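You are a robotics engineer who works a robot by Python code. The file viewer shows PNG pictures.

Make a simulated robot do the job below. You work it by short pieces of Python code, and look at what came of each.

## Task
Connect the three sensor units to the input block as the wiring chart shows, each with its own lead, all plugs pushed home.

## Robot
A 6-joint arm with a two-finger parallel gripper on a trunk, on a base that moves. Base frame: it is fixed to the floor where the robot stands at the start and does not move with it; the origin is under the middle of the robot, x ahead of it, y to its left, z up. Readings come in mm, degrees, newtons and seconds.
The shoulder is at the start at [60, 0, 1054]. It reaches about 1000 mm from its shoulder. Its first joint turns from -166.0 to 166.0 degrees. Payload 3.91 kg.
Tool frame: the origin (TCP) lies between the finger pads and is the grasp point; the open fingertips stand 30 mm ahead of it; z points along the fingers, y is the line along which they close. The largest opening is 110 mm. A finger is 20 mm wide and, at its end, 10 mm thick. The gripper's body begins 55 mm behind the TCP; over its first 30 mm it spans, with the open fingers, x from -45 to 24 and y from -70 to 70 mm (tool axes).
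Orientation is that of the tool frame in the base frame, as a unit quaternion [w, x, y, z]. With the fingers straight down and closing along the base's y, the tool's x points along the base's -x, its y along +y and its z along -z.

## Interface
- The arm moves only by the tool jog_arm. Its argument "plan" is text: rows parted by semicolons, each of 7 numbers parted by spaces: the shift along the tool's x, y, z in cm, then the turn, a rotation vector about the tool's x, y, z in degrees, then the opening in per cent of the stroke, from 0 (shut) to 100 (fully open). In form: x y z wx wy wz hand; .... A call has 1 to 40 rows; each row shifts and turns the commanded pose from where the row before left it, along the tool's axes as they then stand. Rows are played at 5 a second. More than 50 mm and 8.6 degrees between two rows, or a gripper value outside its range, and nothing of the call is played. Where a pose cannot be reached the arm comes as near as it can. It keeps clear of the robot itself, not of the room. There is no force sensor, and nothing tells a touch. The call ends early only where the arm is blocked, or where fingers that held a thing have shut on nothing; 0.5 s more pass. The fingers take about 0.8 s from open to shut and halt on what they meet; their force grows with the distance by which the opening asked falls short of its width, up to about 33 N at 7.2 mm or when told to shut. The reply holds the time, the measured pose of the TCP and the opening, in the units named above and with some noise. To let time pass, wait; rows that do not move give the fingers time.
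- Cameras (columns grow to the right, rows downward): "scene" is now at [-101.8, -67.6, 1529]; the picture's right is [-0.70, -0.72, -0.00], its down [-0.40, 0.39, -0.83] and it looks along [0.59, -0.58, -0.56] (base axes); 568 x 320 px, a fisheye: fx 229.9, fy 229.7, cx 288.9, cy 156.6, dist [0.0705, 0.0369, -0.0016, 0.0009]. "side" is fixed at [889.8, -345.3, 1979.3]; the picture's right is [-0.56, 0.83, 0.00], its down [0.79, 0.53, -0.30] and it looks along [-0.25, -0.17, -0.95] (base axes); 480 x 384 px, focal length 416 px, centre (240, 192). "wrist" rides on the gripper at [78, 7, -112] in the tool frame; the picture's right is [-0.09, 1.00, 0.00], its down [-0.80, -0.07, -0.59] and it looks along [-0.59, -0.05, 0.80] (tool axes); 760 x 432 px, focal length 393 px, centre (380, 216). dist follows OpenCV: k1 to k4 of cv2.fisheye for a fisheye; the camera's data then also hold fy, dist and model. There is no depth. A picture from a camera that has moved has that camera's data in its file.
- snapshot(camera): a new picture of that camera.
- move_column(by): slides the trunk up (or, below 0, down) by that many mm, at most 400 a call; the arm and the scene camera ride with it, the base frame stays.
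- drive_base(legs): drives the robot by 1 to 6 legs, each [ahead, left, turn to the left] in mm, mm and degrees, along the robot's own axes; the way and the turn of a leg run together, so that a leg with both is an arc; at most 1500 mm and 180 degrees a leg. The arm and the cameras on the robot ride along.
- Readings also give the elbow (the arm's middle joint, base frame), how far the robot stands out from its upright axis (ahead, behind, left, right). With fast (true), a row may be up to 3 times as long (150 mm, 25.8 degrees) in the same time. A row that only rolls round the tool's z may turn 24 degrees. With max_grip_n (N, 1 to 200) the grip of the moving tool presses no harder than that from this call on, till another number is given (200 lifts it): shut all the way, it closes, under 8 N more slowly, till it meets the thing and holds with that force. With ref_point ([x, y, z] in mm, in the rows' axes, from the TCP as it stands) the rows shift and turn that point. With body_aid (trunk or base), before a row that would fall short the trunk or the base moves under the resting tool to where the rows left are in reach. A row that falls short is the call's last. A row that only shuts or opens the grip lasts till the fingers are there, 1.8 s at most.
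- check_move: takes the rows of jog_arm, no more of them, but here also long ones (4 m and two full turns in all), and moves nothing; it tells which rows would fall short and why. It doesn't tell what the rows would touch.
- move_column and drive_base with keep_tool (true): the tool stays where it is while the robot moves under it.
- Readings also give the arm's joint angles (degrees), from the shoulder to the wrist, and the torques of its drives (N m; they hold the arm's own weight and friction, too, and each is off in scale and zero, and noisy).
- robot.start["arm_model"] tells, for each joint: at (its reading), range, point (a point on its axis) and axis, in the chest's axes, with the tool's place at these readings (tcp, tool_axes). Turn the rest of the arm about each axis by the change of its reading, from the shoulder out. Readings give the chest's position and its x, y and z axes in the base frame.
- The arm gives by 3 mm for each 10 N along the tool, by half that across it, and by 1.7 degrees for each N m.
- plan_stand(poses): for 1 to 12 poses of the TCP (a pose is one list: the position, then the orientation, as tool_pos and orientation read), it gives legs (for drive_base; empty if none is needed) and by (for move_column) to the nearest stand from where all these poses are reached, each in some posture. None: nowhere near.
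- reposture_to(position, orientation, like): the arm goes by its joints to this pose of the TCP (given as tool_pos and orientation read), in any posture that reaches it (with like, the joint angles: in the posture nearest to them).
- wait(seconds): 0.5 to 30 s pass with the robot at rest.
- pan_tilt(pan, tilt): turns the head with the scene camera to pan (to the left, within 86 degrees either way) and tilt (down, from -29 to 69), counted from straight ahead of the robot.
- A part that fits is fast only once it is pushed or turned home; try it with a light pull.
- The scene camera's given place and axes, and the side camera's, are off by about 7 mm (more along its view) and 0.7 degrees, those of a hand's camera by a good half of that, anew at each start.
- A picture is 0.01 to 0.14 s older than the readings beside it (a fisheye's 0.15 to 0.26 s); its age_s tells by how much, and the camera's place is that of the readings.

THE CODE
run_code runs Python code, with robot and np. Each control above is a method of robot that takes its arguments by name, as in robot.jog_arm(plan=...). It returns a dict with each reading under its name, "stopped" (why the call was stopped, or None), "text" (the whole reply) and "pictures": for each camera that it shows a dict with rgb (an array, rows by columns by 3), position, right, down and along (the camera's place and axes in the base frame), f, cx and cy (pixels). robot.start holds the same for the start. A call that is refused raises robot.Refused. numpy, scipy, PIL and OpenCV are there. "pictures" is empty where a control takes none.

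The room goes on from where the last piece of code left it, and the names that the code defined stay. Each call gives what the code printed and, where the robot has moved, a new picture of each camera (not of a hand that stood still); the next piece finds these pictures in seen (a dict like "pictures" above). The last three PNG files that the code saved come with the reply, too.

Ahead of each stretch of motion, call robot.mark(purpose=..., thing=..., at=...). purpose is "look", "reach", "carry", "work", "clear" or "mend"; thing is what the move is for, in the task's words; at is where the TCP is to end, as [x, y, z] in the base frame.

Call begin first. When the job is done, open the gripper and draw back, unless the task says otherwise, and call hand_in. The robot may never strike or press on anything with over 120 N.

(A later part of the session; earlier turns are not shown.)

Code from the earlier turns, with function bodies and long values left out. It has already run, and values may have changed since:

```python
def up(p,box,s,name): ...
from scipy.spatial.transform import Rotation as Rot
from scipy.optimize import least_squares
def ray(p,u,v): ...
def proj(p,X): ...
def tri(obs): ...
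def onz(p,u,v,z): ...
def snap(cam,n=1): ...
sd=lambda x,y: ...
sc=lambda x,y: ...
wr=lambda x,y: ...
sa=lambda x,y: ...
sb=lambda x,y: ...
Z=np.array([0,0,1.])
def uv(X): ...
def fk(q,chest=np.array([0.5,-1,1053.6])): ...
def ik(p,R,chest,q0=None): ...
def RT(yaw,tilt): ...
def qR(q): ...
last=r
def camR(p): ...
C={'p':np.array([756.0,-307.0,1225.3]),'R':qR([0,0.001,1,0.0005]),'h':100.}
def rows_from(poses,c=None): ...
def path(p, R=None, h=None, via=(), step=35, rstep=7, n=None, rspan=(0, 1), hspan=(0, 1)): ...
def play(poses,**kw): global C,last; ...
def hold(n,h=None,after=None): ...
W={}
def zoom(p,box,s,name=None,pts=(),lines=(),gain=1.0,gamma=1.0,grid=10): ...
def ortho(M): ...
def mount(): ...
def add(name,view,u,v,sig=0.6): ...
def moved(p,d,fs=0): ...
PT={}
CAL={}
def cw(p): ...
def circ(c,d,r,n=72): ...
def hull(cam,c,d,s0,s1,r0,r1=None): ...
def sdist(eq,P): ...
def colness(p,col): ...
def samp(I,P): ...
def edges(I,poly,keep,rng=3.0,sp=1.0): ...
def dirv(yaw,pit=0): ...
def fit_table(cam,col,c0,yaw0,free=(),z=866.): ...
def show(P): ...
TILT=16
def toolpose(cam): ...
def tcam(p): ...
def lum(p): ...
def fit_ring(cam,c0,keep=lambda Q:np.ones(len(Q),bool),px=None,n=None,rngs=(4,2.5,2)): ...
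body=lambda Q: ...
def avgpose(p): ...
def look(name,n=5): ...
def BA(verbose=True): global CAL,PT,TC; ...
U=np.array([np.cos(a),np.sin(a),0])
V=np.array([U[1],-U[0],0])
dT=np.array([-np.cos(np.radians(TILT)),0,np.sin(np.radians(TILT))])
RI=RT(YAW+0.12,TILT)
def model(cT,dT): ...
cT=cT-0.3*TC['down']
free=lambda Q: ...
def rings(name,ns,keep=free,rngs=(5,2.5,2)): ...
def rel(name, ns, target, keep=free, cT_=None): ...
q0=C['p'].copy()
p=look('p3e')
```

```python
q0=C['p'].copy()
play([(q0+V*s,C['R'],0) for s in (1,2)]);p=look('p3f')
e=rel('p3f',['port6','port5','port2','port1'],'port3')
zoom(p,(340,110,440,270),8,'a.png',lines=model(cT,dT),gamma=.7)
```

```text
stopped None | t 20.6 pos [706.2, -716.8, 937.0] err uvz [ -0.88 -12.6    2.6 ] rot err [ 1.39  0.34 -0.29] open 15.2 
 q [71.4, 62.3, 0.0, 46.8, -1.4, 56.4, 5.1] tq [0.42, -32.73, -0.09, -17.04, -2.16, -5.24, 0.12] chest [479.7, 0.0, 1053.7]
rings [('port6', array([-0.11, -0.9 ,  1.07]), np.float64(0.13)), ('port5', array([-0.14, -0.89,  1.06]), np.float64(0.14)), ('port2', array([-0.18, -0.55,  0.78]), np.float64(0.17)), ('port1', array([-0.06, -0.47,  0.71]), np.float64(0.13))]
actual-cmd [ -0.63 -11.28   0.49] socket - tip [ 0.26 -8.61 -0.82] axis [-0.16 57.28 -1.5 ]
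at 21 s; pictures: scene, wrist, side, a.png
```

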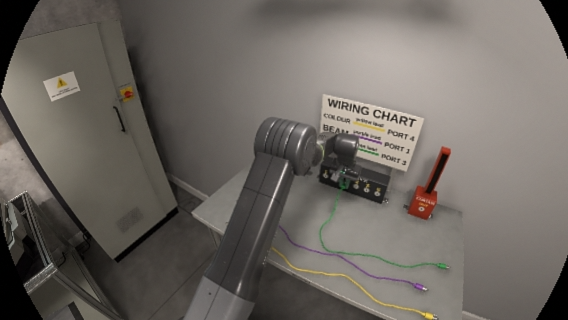

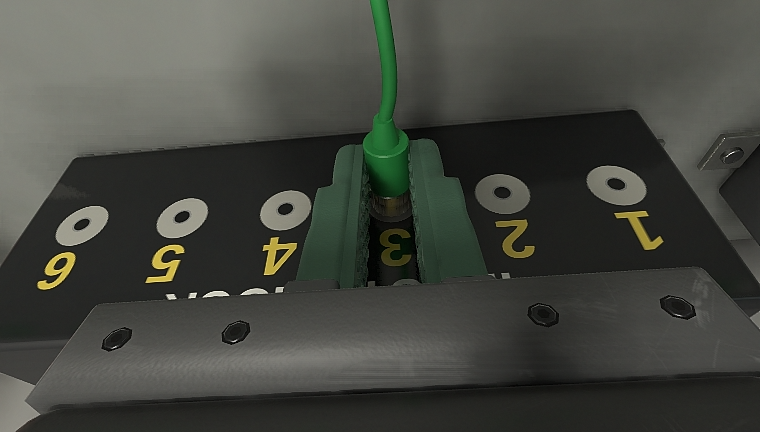

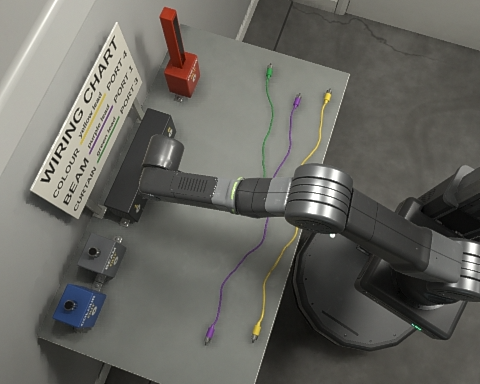

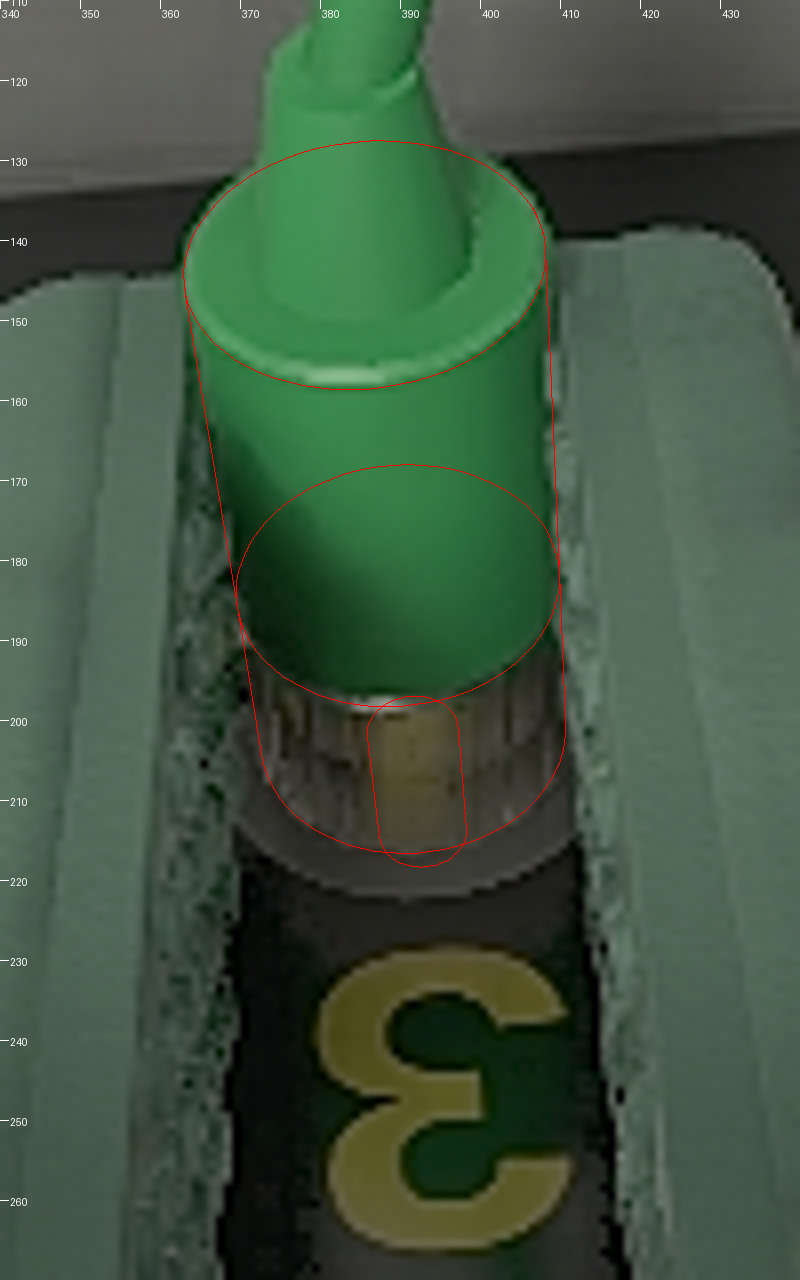

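```python
q0=C['p'].copy()
robot.mark(purpose="work",thing="light pull on green plug in port 3",at=list(q0-10.7*V))
play([(q0-V*s,C['R'],0) for s in (4,8,10,10.7)]);p=look('p3g')
e=rel('p3g',['port6','port5','port2','port1'],'port3')
sideN=snap('side',4);sceneN=snap('scene',4)
zoom(sideN,(220,40,360,160),8,'a.png')
```

```text
stopped None | t 22.3 pos [706.1, -716.8, 934.2] err uvz [-0.98 -1.92 -0.2 ] rot err [-0.07  0.14 -0.37] open 15.2 
 q [71.3, 61.1, 0.0, 49.4, -1.8, 53.4, 5.5] tq [0.85, -30.96, -0.01, -7.07, -1.07, 0.55, 0.05] chest [481.5, -3.2, 1053.9]
rings [('port6', array([-0.11, -0.87,  0.23]), np.float64(0.14)), ('port5', array([-0.26, -0.73,  0.18]), np.float64(0.13)), ('port2', array([-0.27, -0.39,  0.1 ]), np.float64(0.18)), ('port1', array([-0.14, -0.28,  0.08]), np.float64(0.15))]
actual-cmd [-0.55 -1.27 -0.34] socket - tip [ 0.26 -8.59 -0.93] axis [-0.21 57.3  -0.04]
at 22 s; pictures: scene, wrist, side, a.png
```

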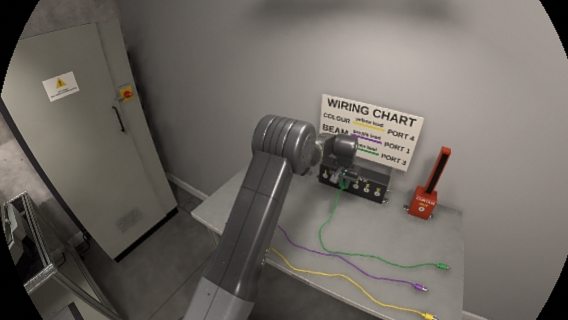

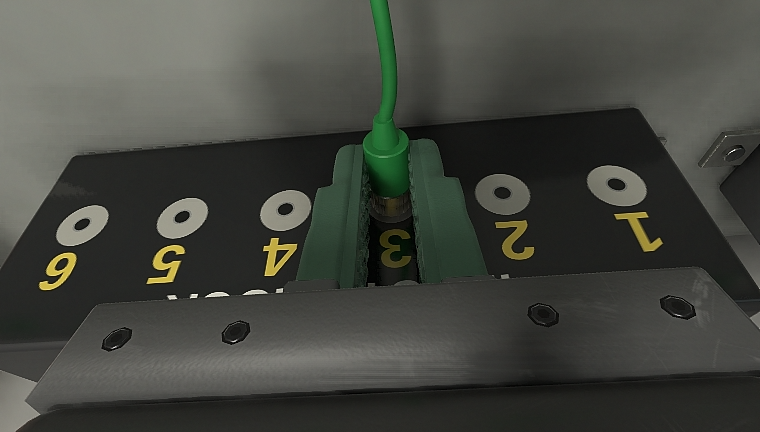

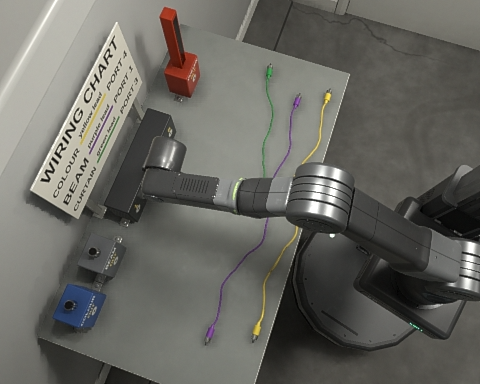

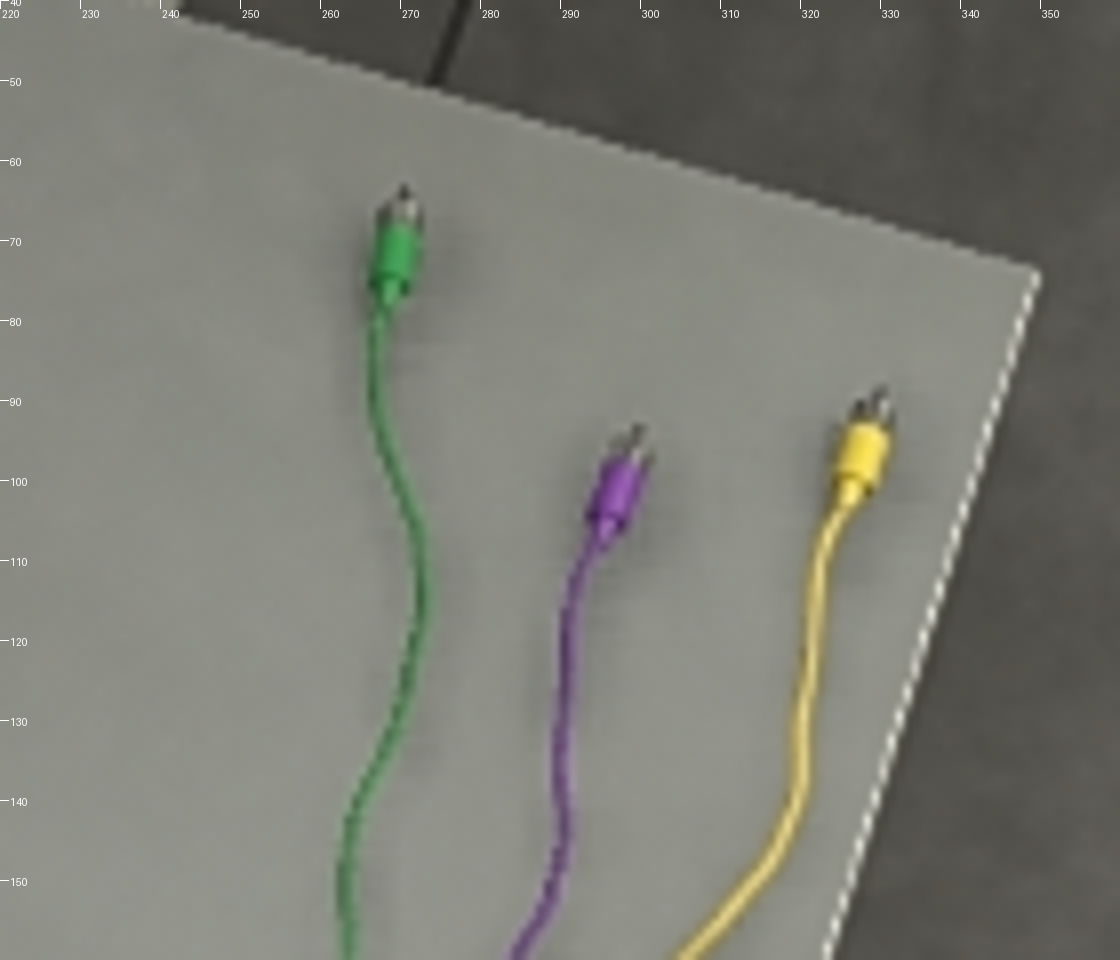

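```python
ZP=867.1
def side_plug(c,a,b):
    cs=CAL['cams']['side'];X=onz(cs,*c,ZP);d=onz(cs,*b,ZP)-onz(cs,*a,ZP);return X,np.degrees(np.arctan2(d[1],d[0]))
X,yw=side_plug((269.3,71.8),(267.9,79),(270.6,63.2));print(X,uv(X),yw)
OFF=np.array([-1.0,1.6,-0.1])
def grasp_pose(X,yw):
    R=RT(yw,TILT);return X-R@np.array([2.3,0,25.6]),R
G,R=grasp_pose(X,yw);hov=G-OFF+[0,0,50]-12*dirv(yw)
robot.mark(purpose="clear",thing="green plug in port 3",at=list(C['p']+V))
play([(C['p']+V*1.0,C['R'],0),(C['p']+V*1.0,C['R'],36)])
robot.mark(purpose="reach",thing="green lead's other plug",at=list(G))
ps=path(hov,R,via=[C['p']+[0,0,110]-30*V,hov+[0,0,40]+100*U],rspan=(0.12,0.95),step=40,rstep=7.5)
print(len(ps),robot.check_move(plan=rows_from(ps)[0])['text'])
play(ps);p=look('gR1')
def measure_plug(name,col,X,yw):
    cam=cw(W[name]);P,E,h=fit_table(cam,col,X,yw,z=ZP);P,E,h=fit_table(cam,col,P['c'],P['yaw'],z=ZP);show(P)
    pe,Re=toolpose(cam);print('actual-cmd',pe-C['p'],np.degrees(Rot.from_matrix(Re@C['R'].T).as_rotvec()),'plug in tool',Re.T@(P['c']-pe))
    u,v=proj(cam,P['c']).astype(int);zoom(cam,(u-60,max(v-65,0),u+60,v+65),7,'a.png',lines=[h],gamma=.8);return P,pe,Re
P,pe,Re=measure_plug('gR1','g',X,yw)
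```

```text
[ 237.93 -662.66  867.1 ] [ 68.47 700.75 867.1 ] -156.42581494698908
stopped None | t 23.8 pos [706.5, -718.9, 935.4] err uvz [-1.1  -0.79  1.  ] rot err [0.1  0.07 0.14] open 38.7 
 q [71.3, 61.2, 0.0, 49.1, -1.6, 53.6, 4.8] tq [0.47, -30.78, -0.19, -8.83, -1.05, -0.17, 0.06] chest [481.4, -2.7, 1053.9]
15 every row is in reach
stopped None | t 27.9 pos [252.4, -656.2, 943.4] err uvz [-1.59 -1.77  0.96] rot err [0.04 0.1  0.08] open 38.7 
 q [104.8, 60.3, 0.0, 51.9, -14.8, 58.3, 58.1] tq [0.3, -31.15, 0.06, -8.1, -1.31, -0.12, 0.14] chest [480.1, -3.4, 1053.4]
{'x': 240.14, 'y': -660.67, 'yaw': -156.17, 'z': 867.1, 'pit': 0.0, 'r': 8.05, 'L': 21.2, 'rms': 0.13}
actual-cmd [-1.47  1.52  0.34] [0.09 0.13 0.15] plug in tool [ 7.94 -0.69 76.48]
at 28 s; pictures: scene, wrist, side, a.png
```

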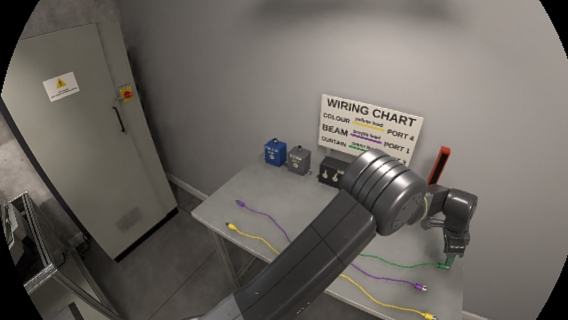

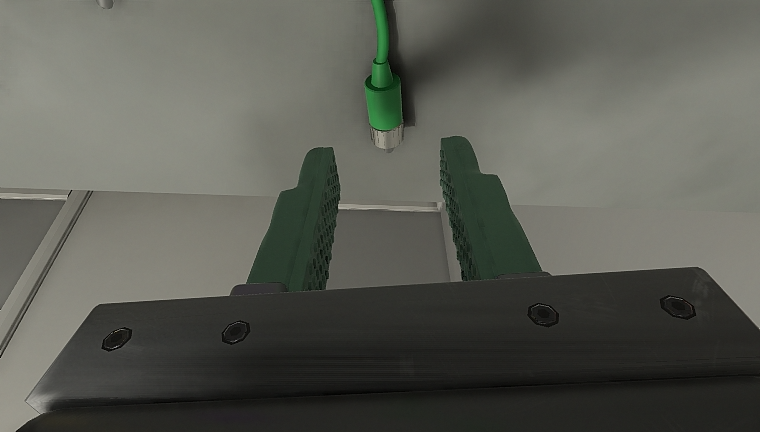

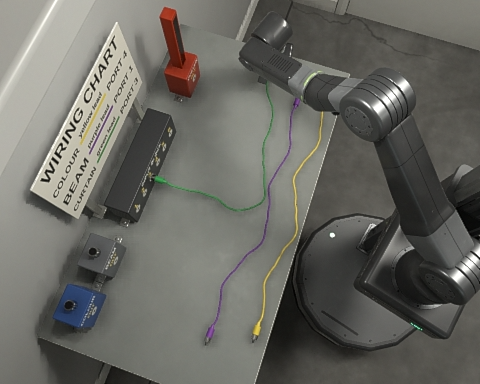

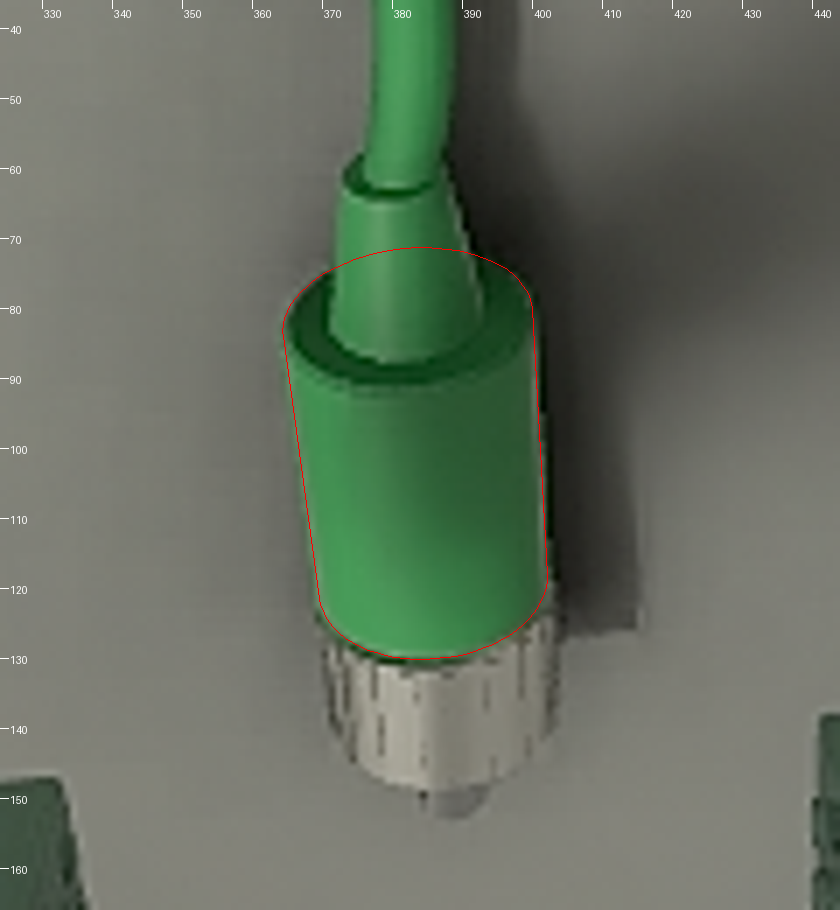

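```python
ZG=W['gL3']['C']['p'][2];print(ZG)
def grasp(P,pe,Re,name):
    G,R=grasp_pose(P['c'],P['yaw']);q=G-(pe-C['p']);print('grasp cmd',q);q[2]=(q[2]+2*ZG)/3
    ps=path(q,R,via=[q+[0,0,28]],step=18,rspan=(0,.6));ps+=hold(1,after=ps);ps+=hold(1,0,after=ps)
    play(ps);p=look(name);zoom(p,(340,105,440,235),8,'a.png',lines=model(cT0,dT0),gamma=.7)
cT0=cT.copy();dT0=dT.copy()
grasp(P,pe,Re,'gR2')
```

```text
892.4593066947805
grasp cmd [ 246.04 -660.23  892.  ]
stopped None | t 30.1 pos [245.7, -659.1, 893.3] err uvz [-0.05 -1.18  0.99] rot err [ 0.19  0.02 -0.08] open 15.4 
 q [105.4, 64.8, 0.0, 51.8, -15.4, 54.2, 58.7] tq [0.51, -31.17, 0.0, -8.04, -1.17, -0.13, 0.05] chest [480.0, -3.4, 1053.4]
at 30 s; pictures: scene, wrist, side, a.png
```

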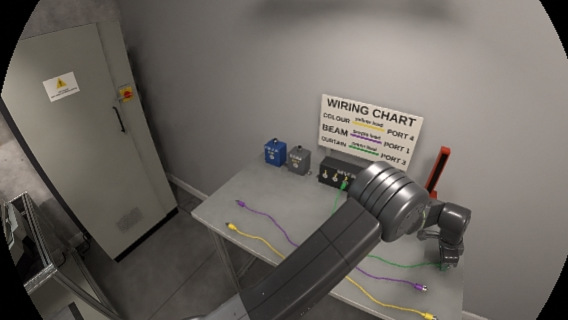

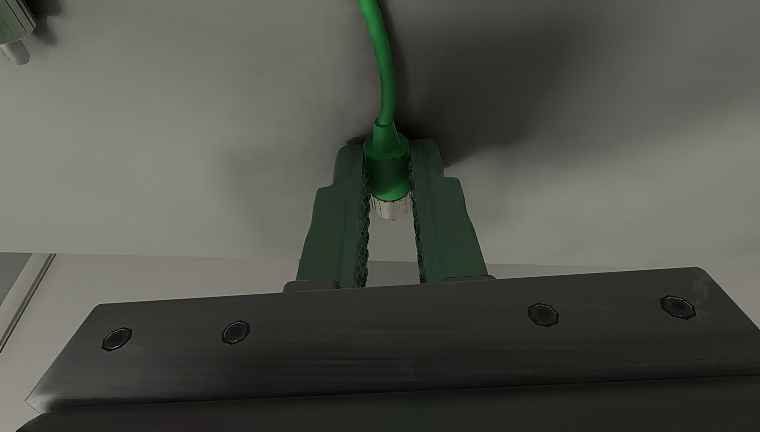

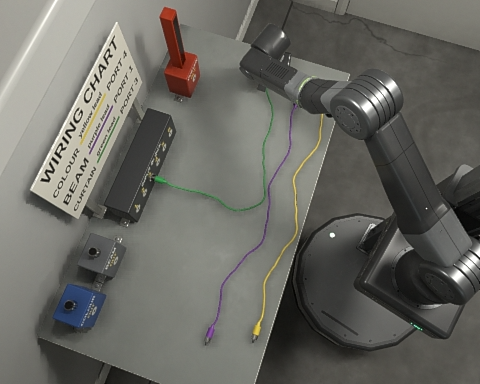

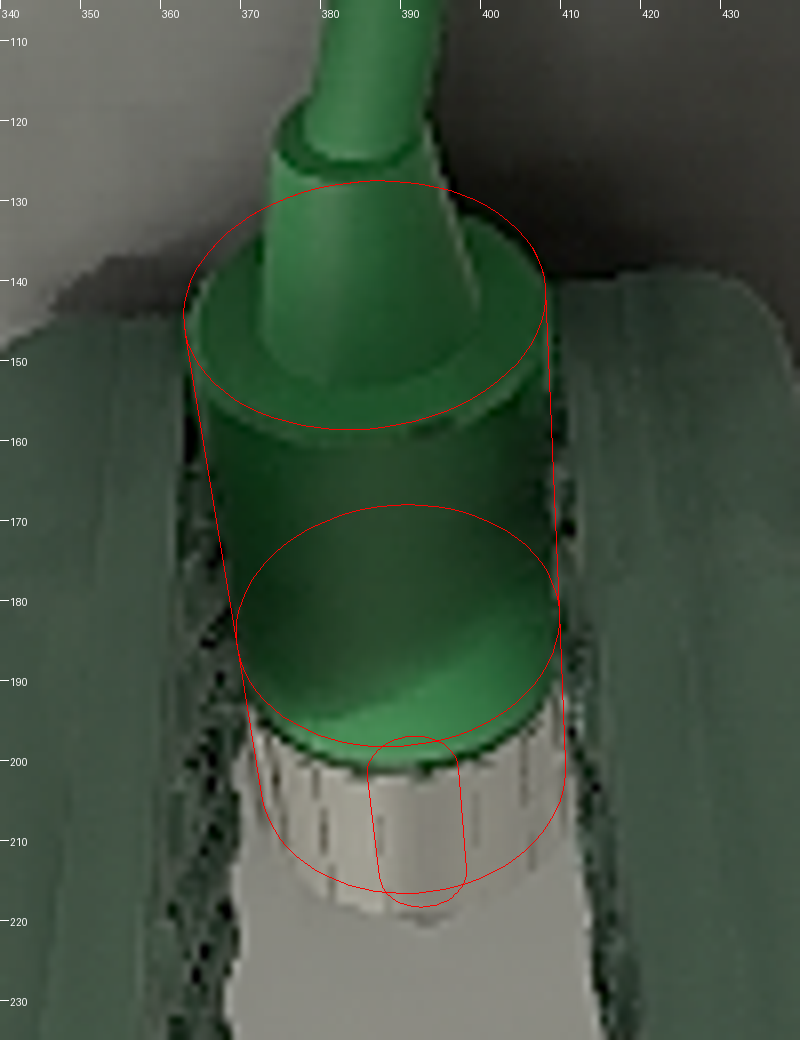

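```python
cT=cT0+1.3*dT0+0.15*(RI.T@Z)
BIAS=np.array([0.3,0,-0.92])   # socket - tip when truly in line
def pre_pose(sock,gap,off=OFF):
    return PT[sock]-U*BIAS[0]-Z*BIAS[2]-gap*V-RI@(cT+32.3*dT)-off
tgt=pre_pose('curtain',17)
robot.mark(purpose="carry",thing="green lead's plug to the CURTAIN sensor",at=list(tgt+17*V))
ps=path(tgt,RI,via=[C['p']+[0,0,75],tgt-90*V+[0,0,8]],rspan=(0.08,0.85),step=25,rstep=7.5)
print(len(ps),tgt,robot.check_move(plan=rows_from(ps+[(tgt+40*V,RI,0)])[0])['text'])
play(ps);p=look('cu1')
e=rel('cu1',['curtain'],'curtain')
zoom(p,(340,110,440,280),8,'a.png',lines=model(cT,dT),gamma=.7)
```

```text
16 [ 386.39 -771.51  933.98] every row is in reach
stopped None | t 33.7 pos [386.4, -770.1, 936.7] err uvz [ 0.35 -1.36  2.72] rot err [-0.07  0.17 -0.21] open 15.4 
 q [97.9, 69.0, 0.0, 31.1, 6.4, 65.0, -24.1] tq [0.81, -33.64, -0.02, -9.05, -0.97, -0.33, 0.04] chest [480.4, -3.8, 1053.4]
rings [('curtain', array([1.  , 0.24, 0.86]), np.float64(0.14))]
actual-cmd [-0.56 -1.95  0.99] socket - tip [ 0.45 17.23 -1.9 ] axis [-0.07 57.3  -0.17]
at 34 s; pictures: scene, wrist, side, a.png
```

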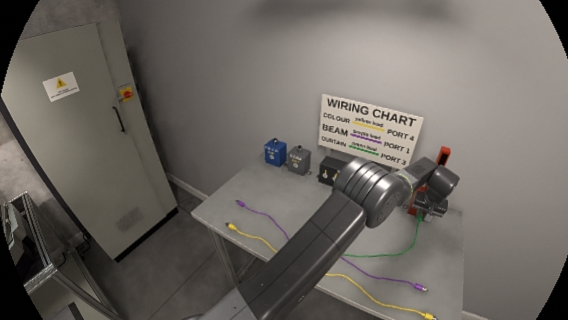

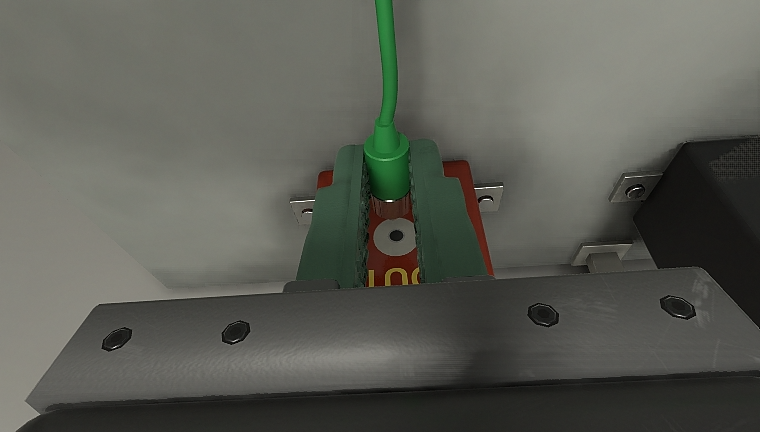

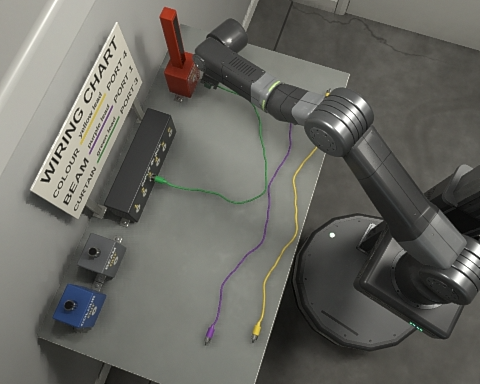

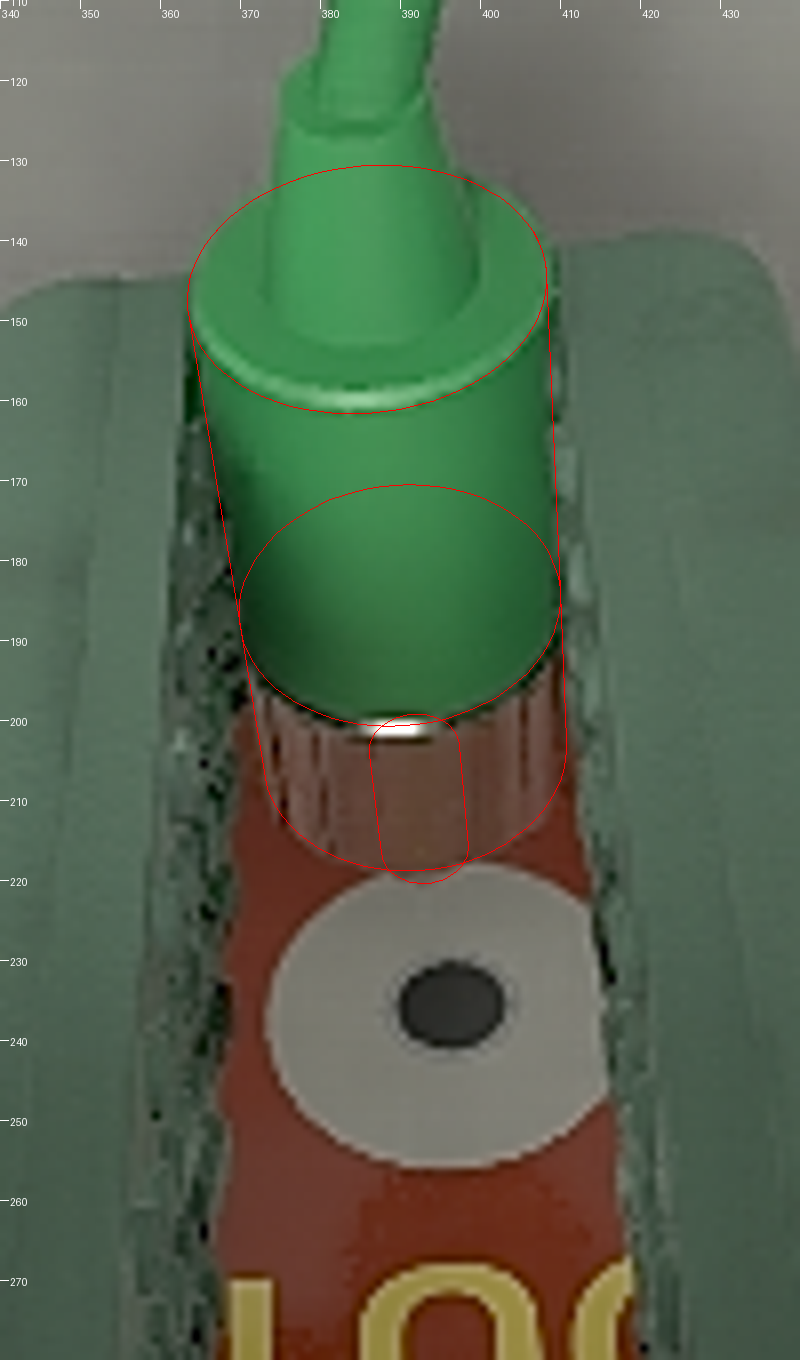

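```python
def ring_edge(p):
    # lower (in the picture) rim of the ring under the held plug
    col=lum(p)[:,389:396].mean(1);v0=int(proj(TC,circ(cT+22.3*dT,dT,8.05))[:,1].max());return col[v0-3:v0+20].round(0),v0-3
def feed(du,dz,gap,name,what):
    global Q0,TQ0,GAP
    Q0=C['p']+U*du+Z*dz+V*gap;TQ0=np.array(last['joint torques'])
    robot.mark(purpose="work",thing=what,at=list(Q0+8.6*V))
    ss=list(np.linspace(-gap,-2,max(2,int(round((gap-2)/4.5)))+1)[1:])+[0.5,3,5,7]
    play([(Q0+V*s,C['R'],0) for s in ss]);p=look(name)
    dt=np.array(last['joint torques'])-TQ0;print('torque change',dt,'axial N',-dt[5]/0.215);return -dt[5]/0.215
def press(name):
    play([(Q0+V*s,C['R'],0) for s in (9.5,12.5,15,16.8)]);p=look(name)
    dt=np.array(last['joint torques'])-TQ0;print('torque change',dt,'axial N',-dt[5]/0.215)
def seated_view(name,f='a.png'):
    zoom(W[name],(340,110,440,270),8,f,lines=model(cT,dT)[:3]+[proj(TC,circ(cT+22.3*dT,dT,11.1))],gamma=.6)
F=feed(0.15,-0.35,17.4,'cu2','push green plug into the CURTAIN sensor');seated_view('cu2')
if F<11.5: press('cu3');seated_view('cu3','b.png')
```

```text
stopped None | t 35.4 pos [392.7, -791.2, 935.5] err uvz [ 1.15 -3.76  1.87] rot err [ 0.54 -0.13  0.09] open 15.4 
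 q [97.3, 73.2, 0.0, 22.4, 6.2, 70.0, -23.2] tq [0.01, -35.63, 0.06, -12.1, -0.85, -2.16, 0.14] chest [480.1, -2.5, 1053.9]
torque change [-0.8  -1.99  0.08 -3.05  0.12 -1.83  0.1 ] axial N 8.511627906976745
stopped None | t 36.4 pos [392.7, -795.1, 935.8] err uvz [ 0.19 -9.78  2.17] rot err [ 1.02 -0.07  0.1 ] open 15.4 
 q [97.2, 75.0, 0.0, 18.7, 6.0, 72.6, -22.8] tq [-3.41, -36.73, -0.05, -15.15, -0.31, -4.69, 0.23] chest [479.5, -0.8, 1052.7]
torque change [-4.22 -3.09 -0.03 -6.1   0.66 -4.36  0.19] axial N 20.27906976744186
at 36 s; pictures: scene, wrist, side, a.png, b.png
```

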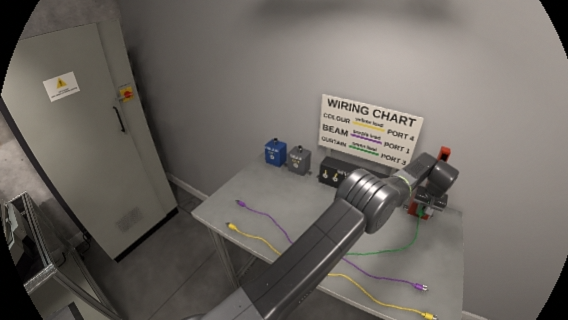

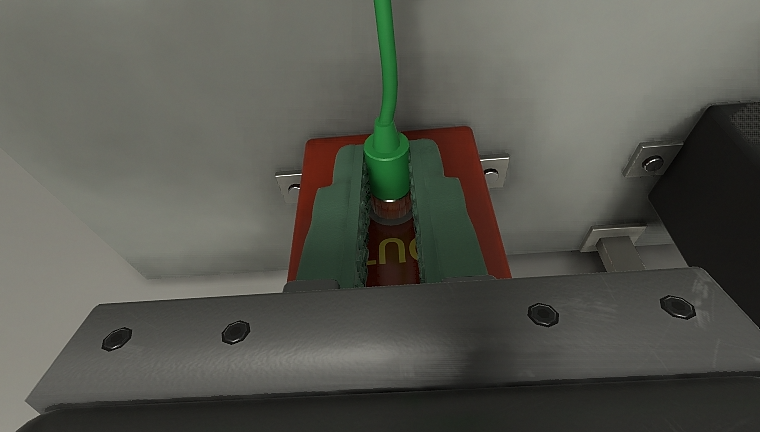

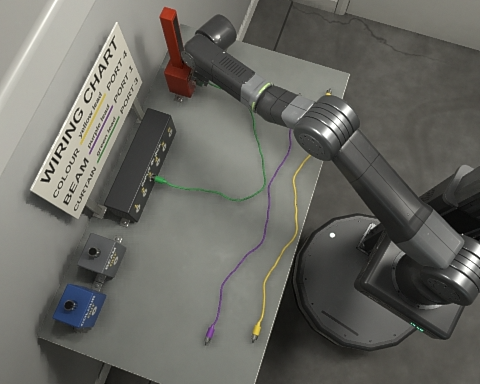

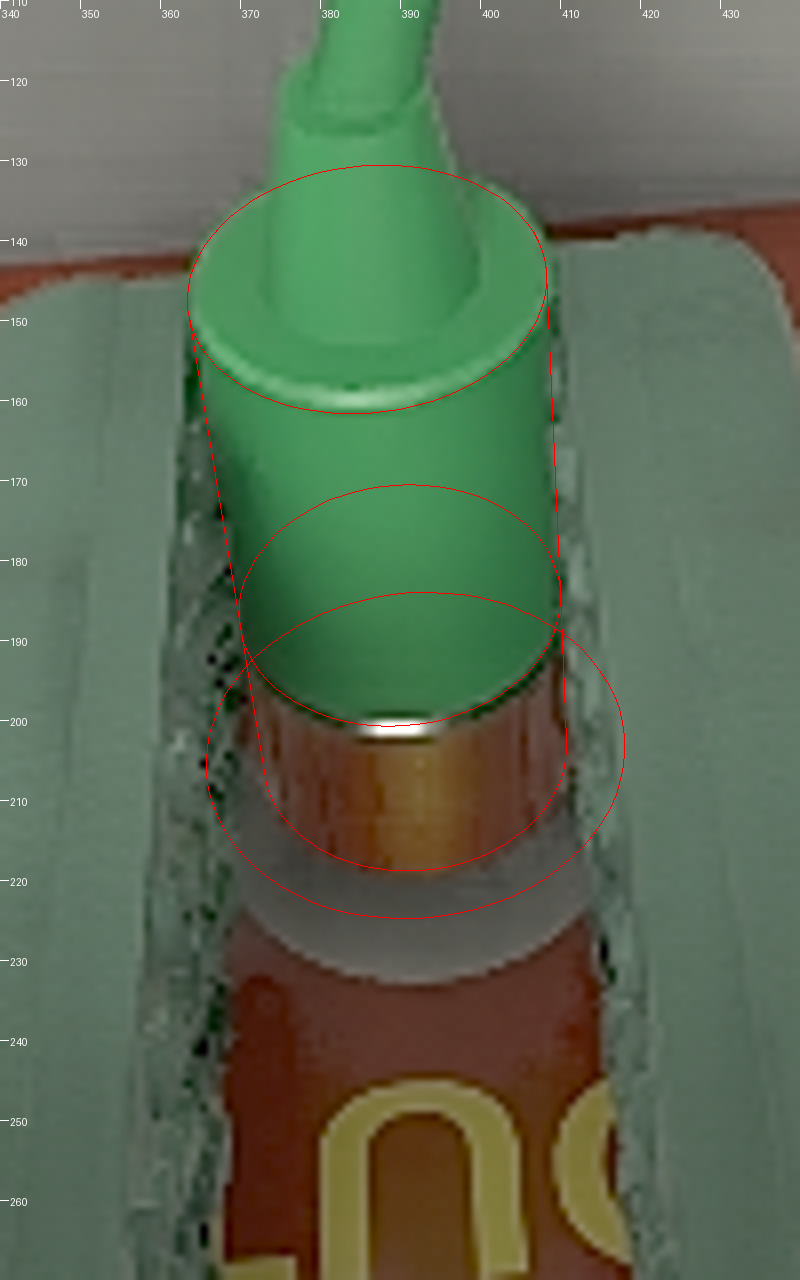

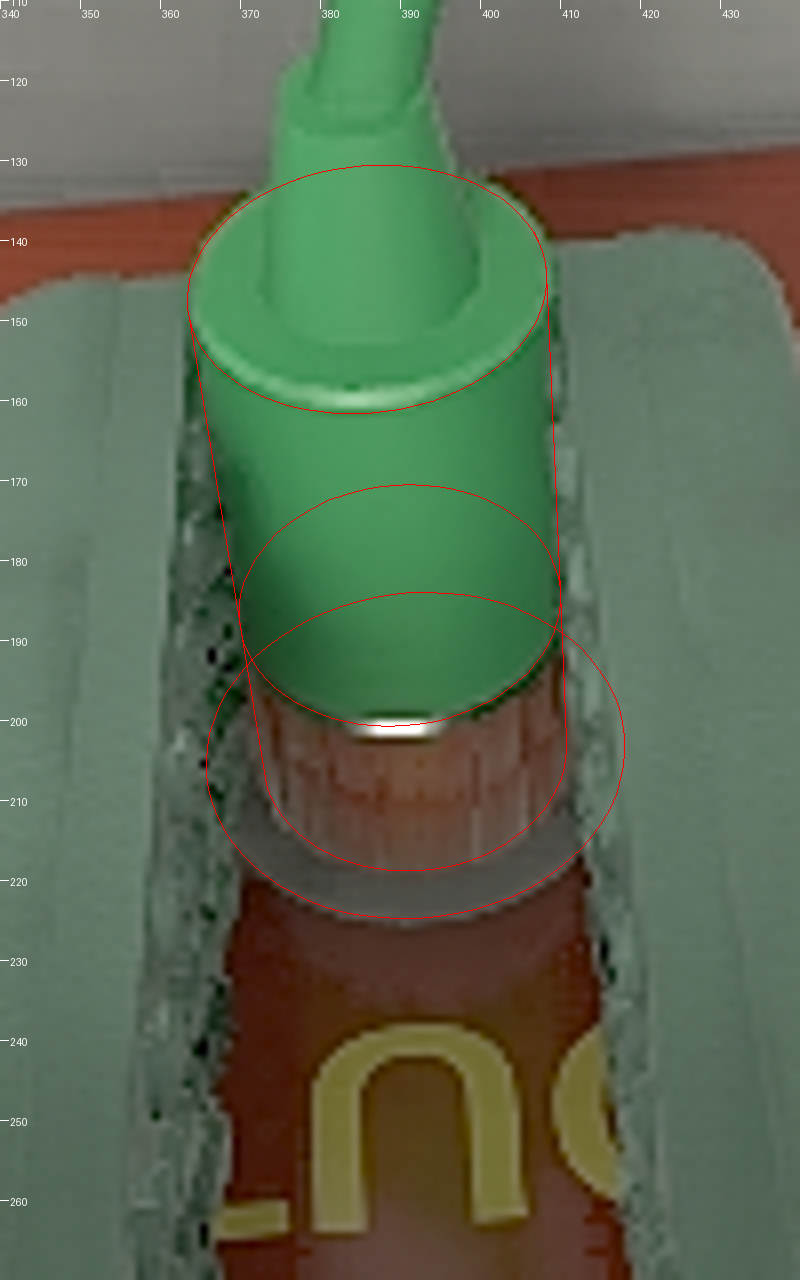

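```python
def pull(name,what):
    F=-(last['joint torques'][5]-TQ0[5])/0.215;b=0.4*F+1.4;q0=C['p'].copy()
    robot.mark(purpose="work",thing=what,at=list(q0-b*V))
    play([(q0-V*b*s,C['R'],0) for s in (.4,.8,1)]);p=look(name)
    dt=np.array(last['joint torques'])-TQ0;print('torque change',dt,'axial N',-dt[5]/0.215);seated_view(name)
pull('cu4','light pull on green plug in the CURTAIN sensor')
sideN=snap('side',4)
zoom(sideN,(130,60,360,360),5,'b.png',pts=[proj(CAL['cams']['side'],PT[n]) for n in ('purpleR body','yellowR body','purpleL body','yellowL body')])
sceneN=snap('scene',4);cs=moved(sceneN,CAL['M']['scene'])
zoom(cs,(330,220,470,320),8,'c.png',pts=[proj(cs,PT[n]) for n in ('purpleR body','yellowR body')])
```

```text
stopped None | t 37.2 pos [392.4, -794.9, 933.7] err uvz [-0.05 -0.54  0.07] rot err [-0.31  0.07 -0.11] open 15.4 
 q [97.3, 73.2, 0.0, 22.5, 6.3, 69.2, -23.1] tq [2.13, -33.26, -0.02, -8.69, -1.25, 0.42, 0.06] chest [479.3, -3.5, 1052.4]
torque change [ 1.32  0.38  0.    0.36 -0.28  0.75  0.02] axial N -3.488372093023256
at 37 s; pictures: scene, wrist, side, a.png, b.png, c.png
```

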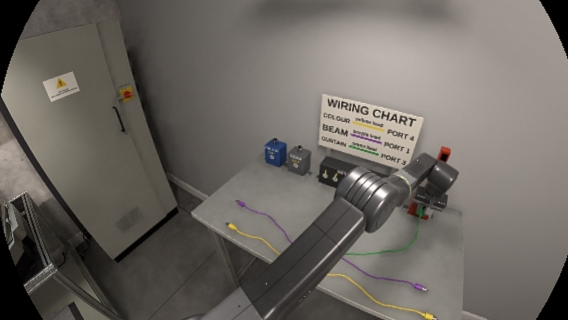

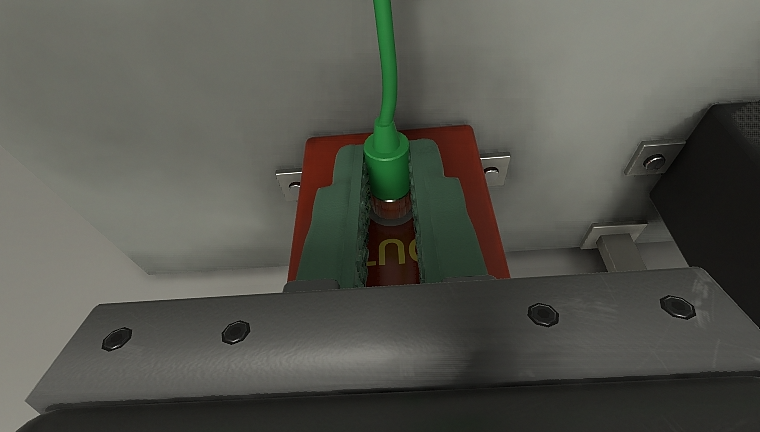

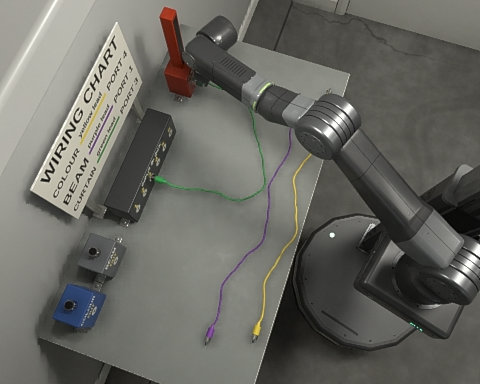

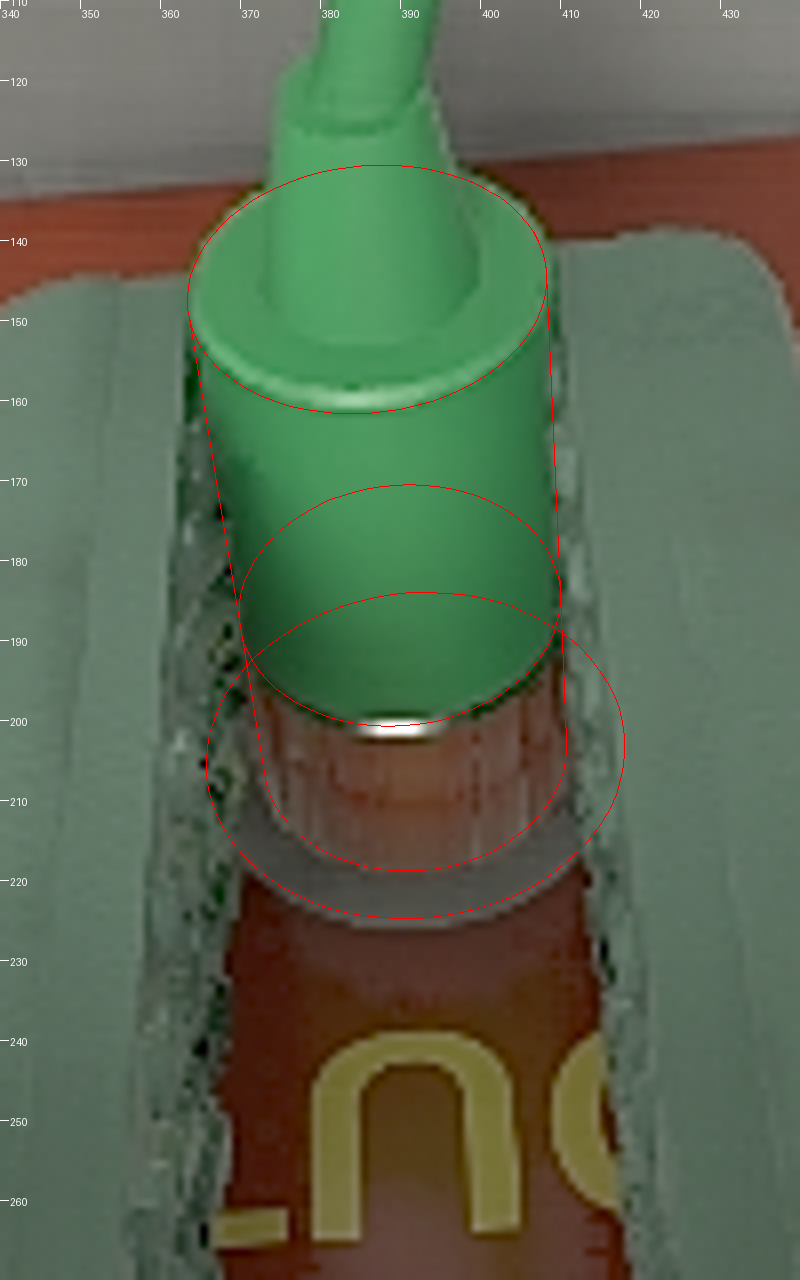

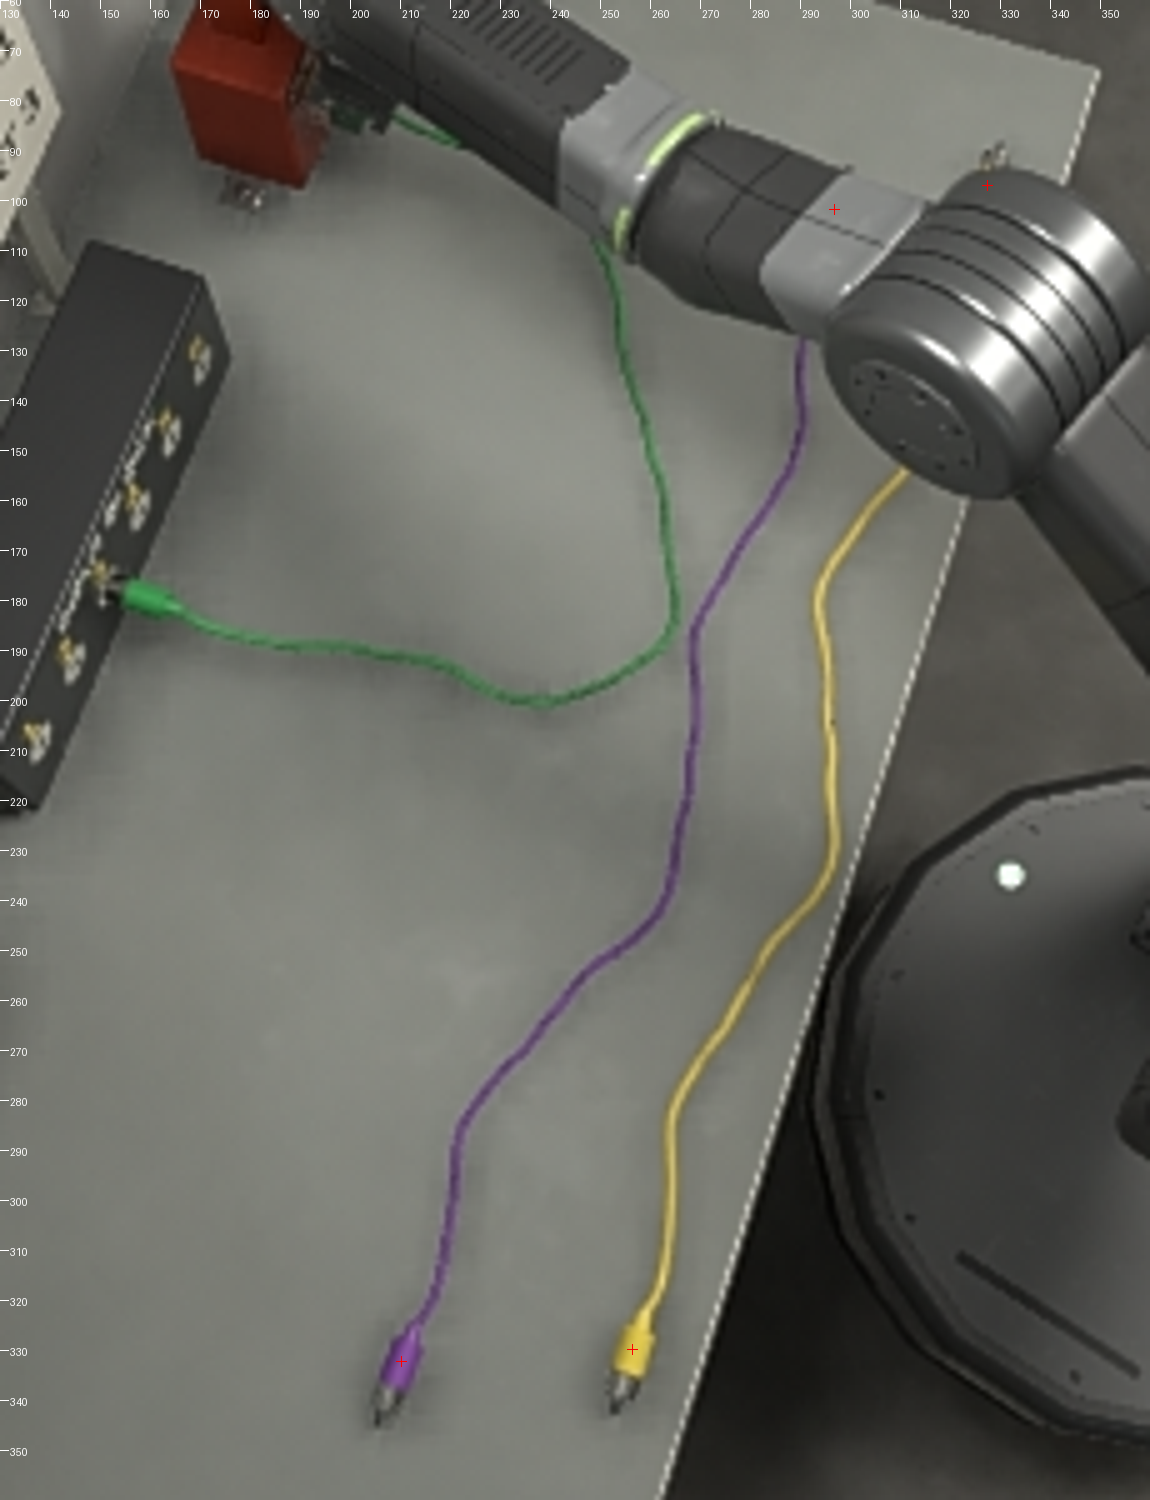

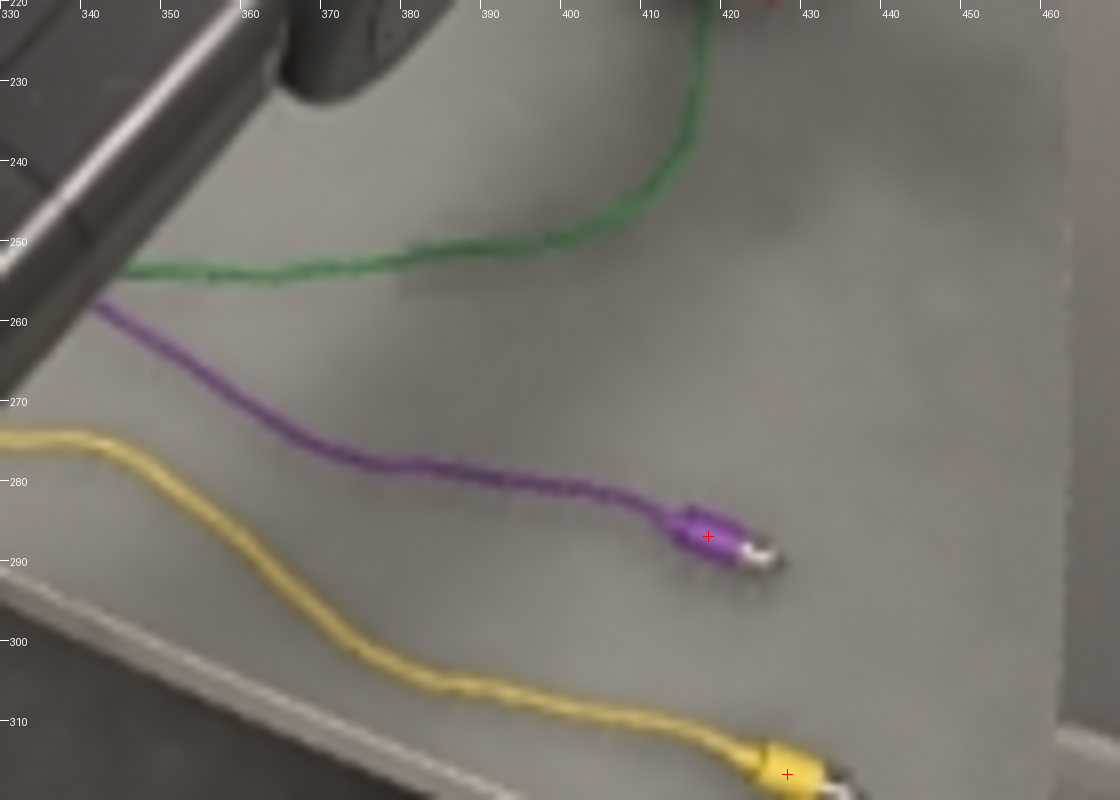

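```python
def release(what):
    robot.mark(purpose="clear",thing=what,at=list(C['p']+1.6*V))
    q=C['p']+V*1.6;play([(q,C['R'],0),(q,C['R'],36)])
def reach(X,yw,what,via2,name,col,step=42):
    G,R=grasp_pose(X,yw);hov=G-OFF+[0,0,50]-12*dirv(yw)
    robot.mark(purpose="reach",thing=what,at=list(G))
    ps=path(hov,R,via=[C['p']+[0,0,120]-45*V,hov+via2],rspan=(0.12,0.95),step=step,rstep=7.5)
    ck=robot.check_move(plan=rows_from(ps)[0])['text'];print(len(ps),ck,[uv(q[0]-C['p']) for q in ps[:3]]);assert 'every row' in ck
    play(ps);look(name);return measure_plug(name,col,X,yw)
release('green plug in the CURTAIN sensor')
P,pe,Re=reach(PT['purpleL body'],14.2,"purple lead's left plug",-150*U+50*Z,'pL1','p',step=46)
```

```text
stopped None | t 38.0 pos [392.2, -794.2, 935.0] err uvz [-0.07 -2.86  1.37] rot err [-0.29 -0.09 -0.09] open 39.2 
 q [97.3, 73.3, 0.0, 22.1, 6.3, 69.4, -23.1] tq [0.34, -34.81, -0.06, -9.2, -1.03, -0.31, 0.13] chest [480.5, -2.3, 1053.1]
18 every row is in reach [array([ 2.21, -6.1 , 13.41]), array([ 17.29, -21.11,  34.03]), array([ 51.33, -44.  ,  51.81])]
stopped None | t 42.7 pos [941.4, -394.1, 943.6] err uvz [-1.04  0.15  1.21] rot err [ 0.03 -0.21 -0.17] open 39.2 
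 q [42.7, 44.3, 0.0, 78.7, 17.8, 49.4, -67.7] tq [0.57, -24.36, -0.25, -7.31, -0.64, -0.04, 0.03] chest [482.2, -1.4, 1054.4]
{'x': 958.83, 'y': -388.29, 'yaw': 12.58, 'z': 867.1, 'pit': 0.0, 'r': 8.05, 'L': 21.2, 'rms': 0.12}
actual-cmd [-0.32 -0.46  1.07] [0.05 0.   0.04] plug in tool [ 4.04  1.5  78.28]
at 43 s; pictures: scene, wrist, side, a.png
```

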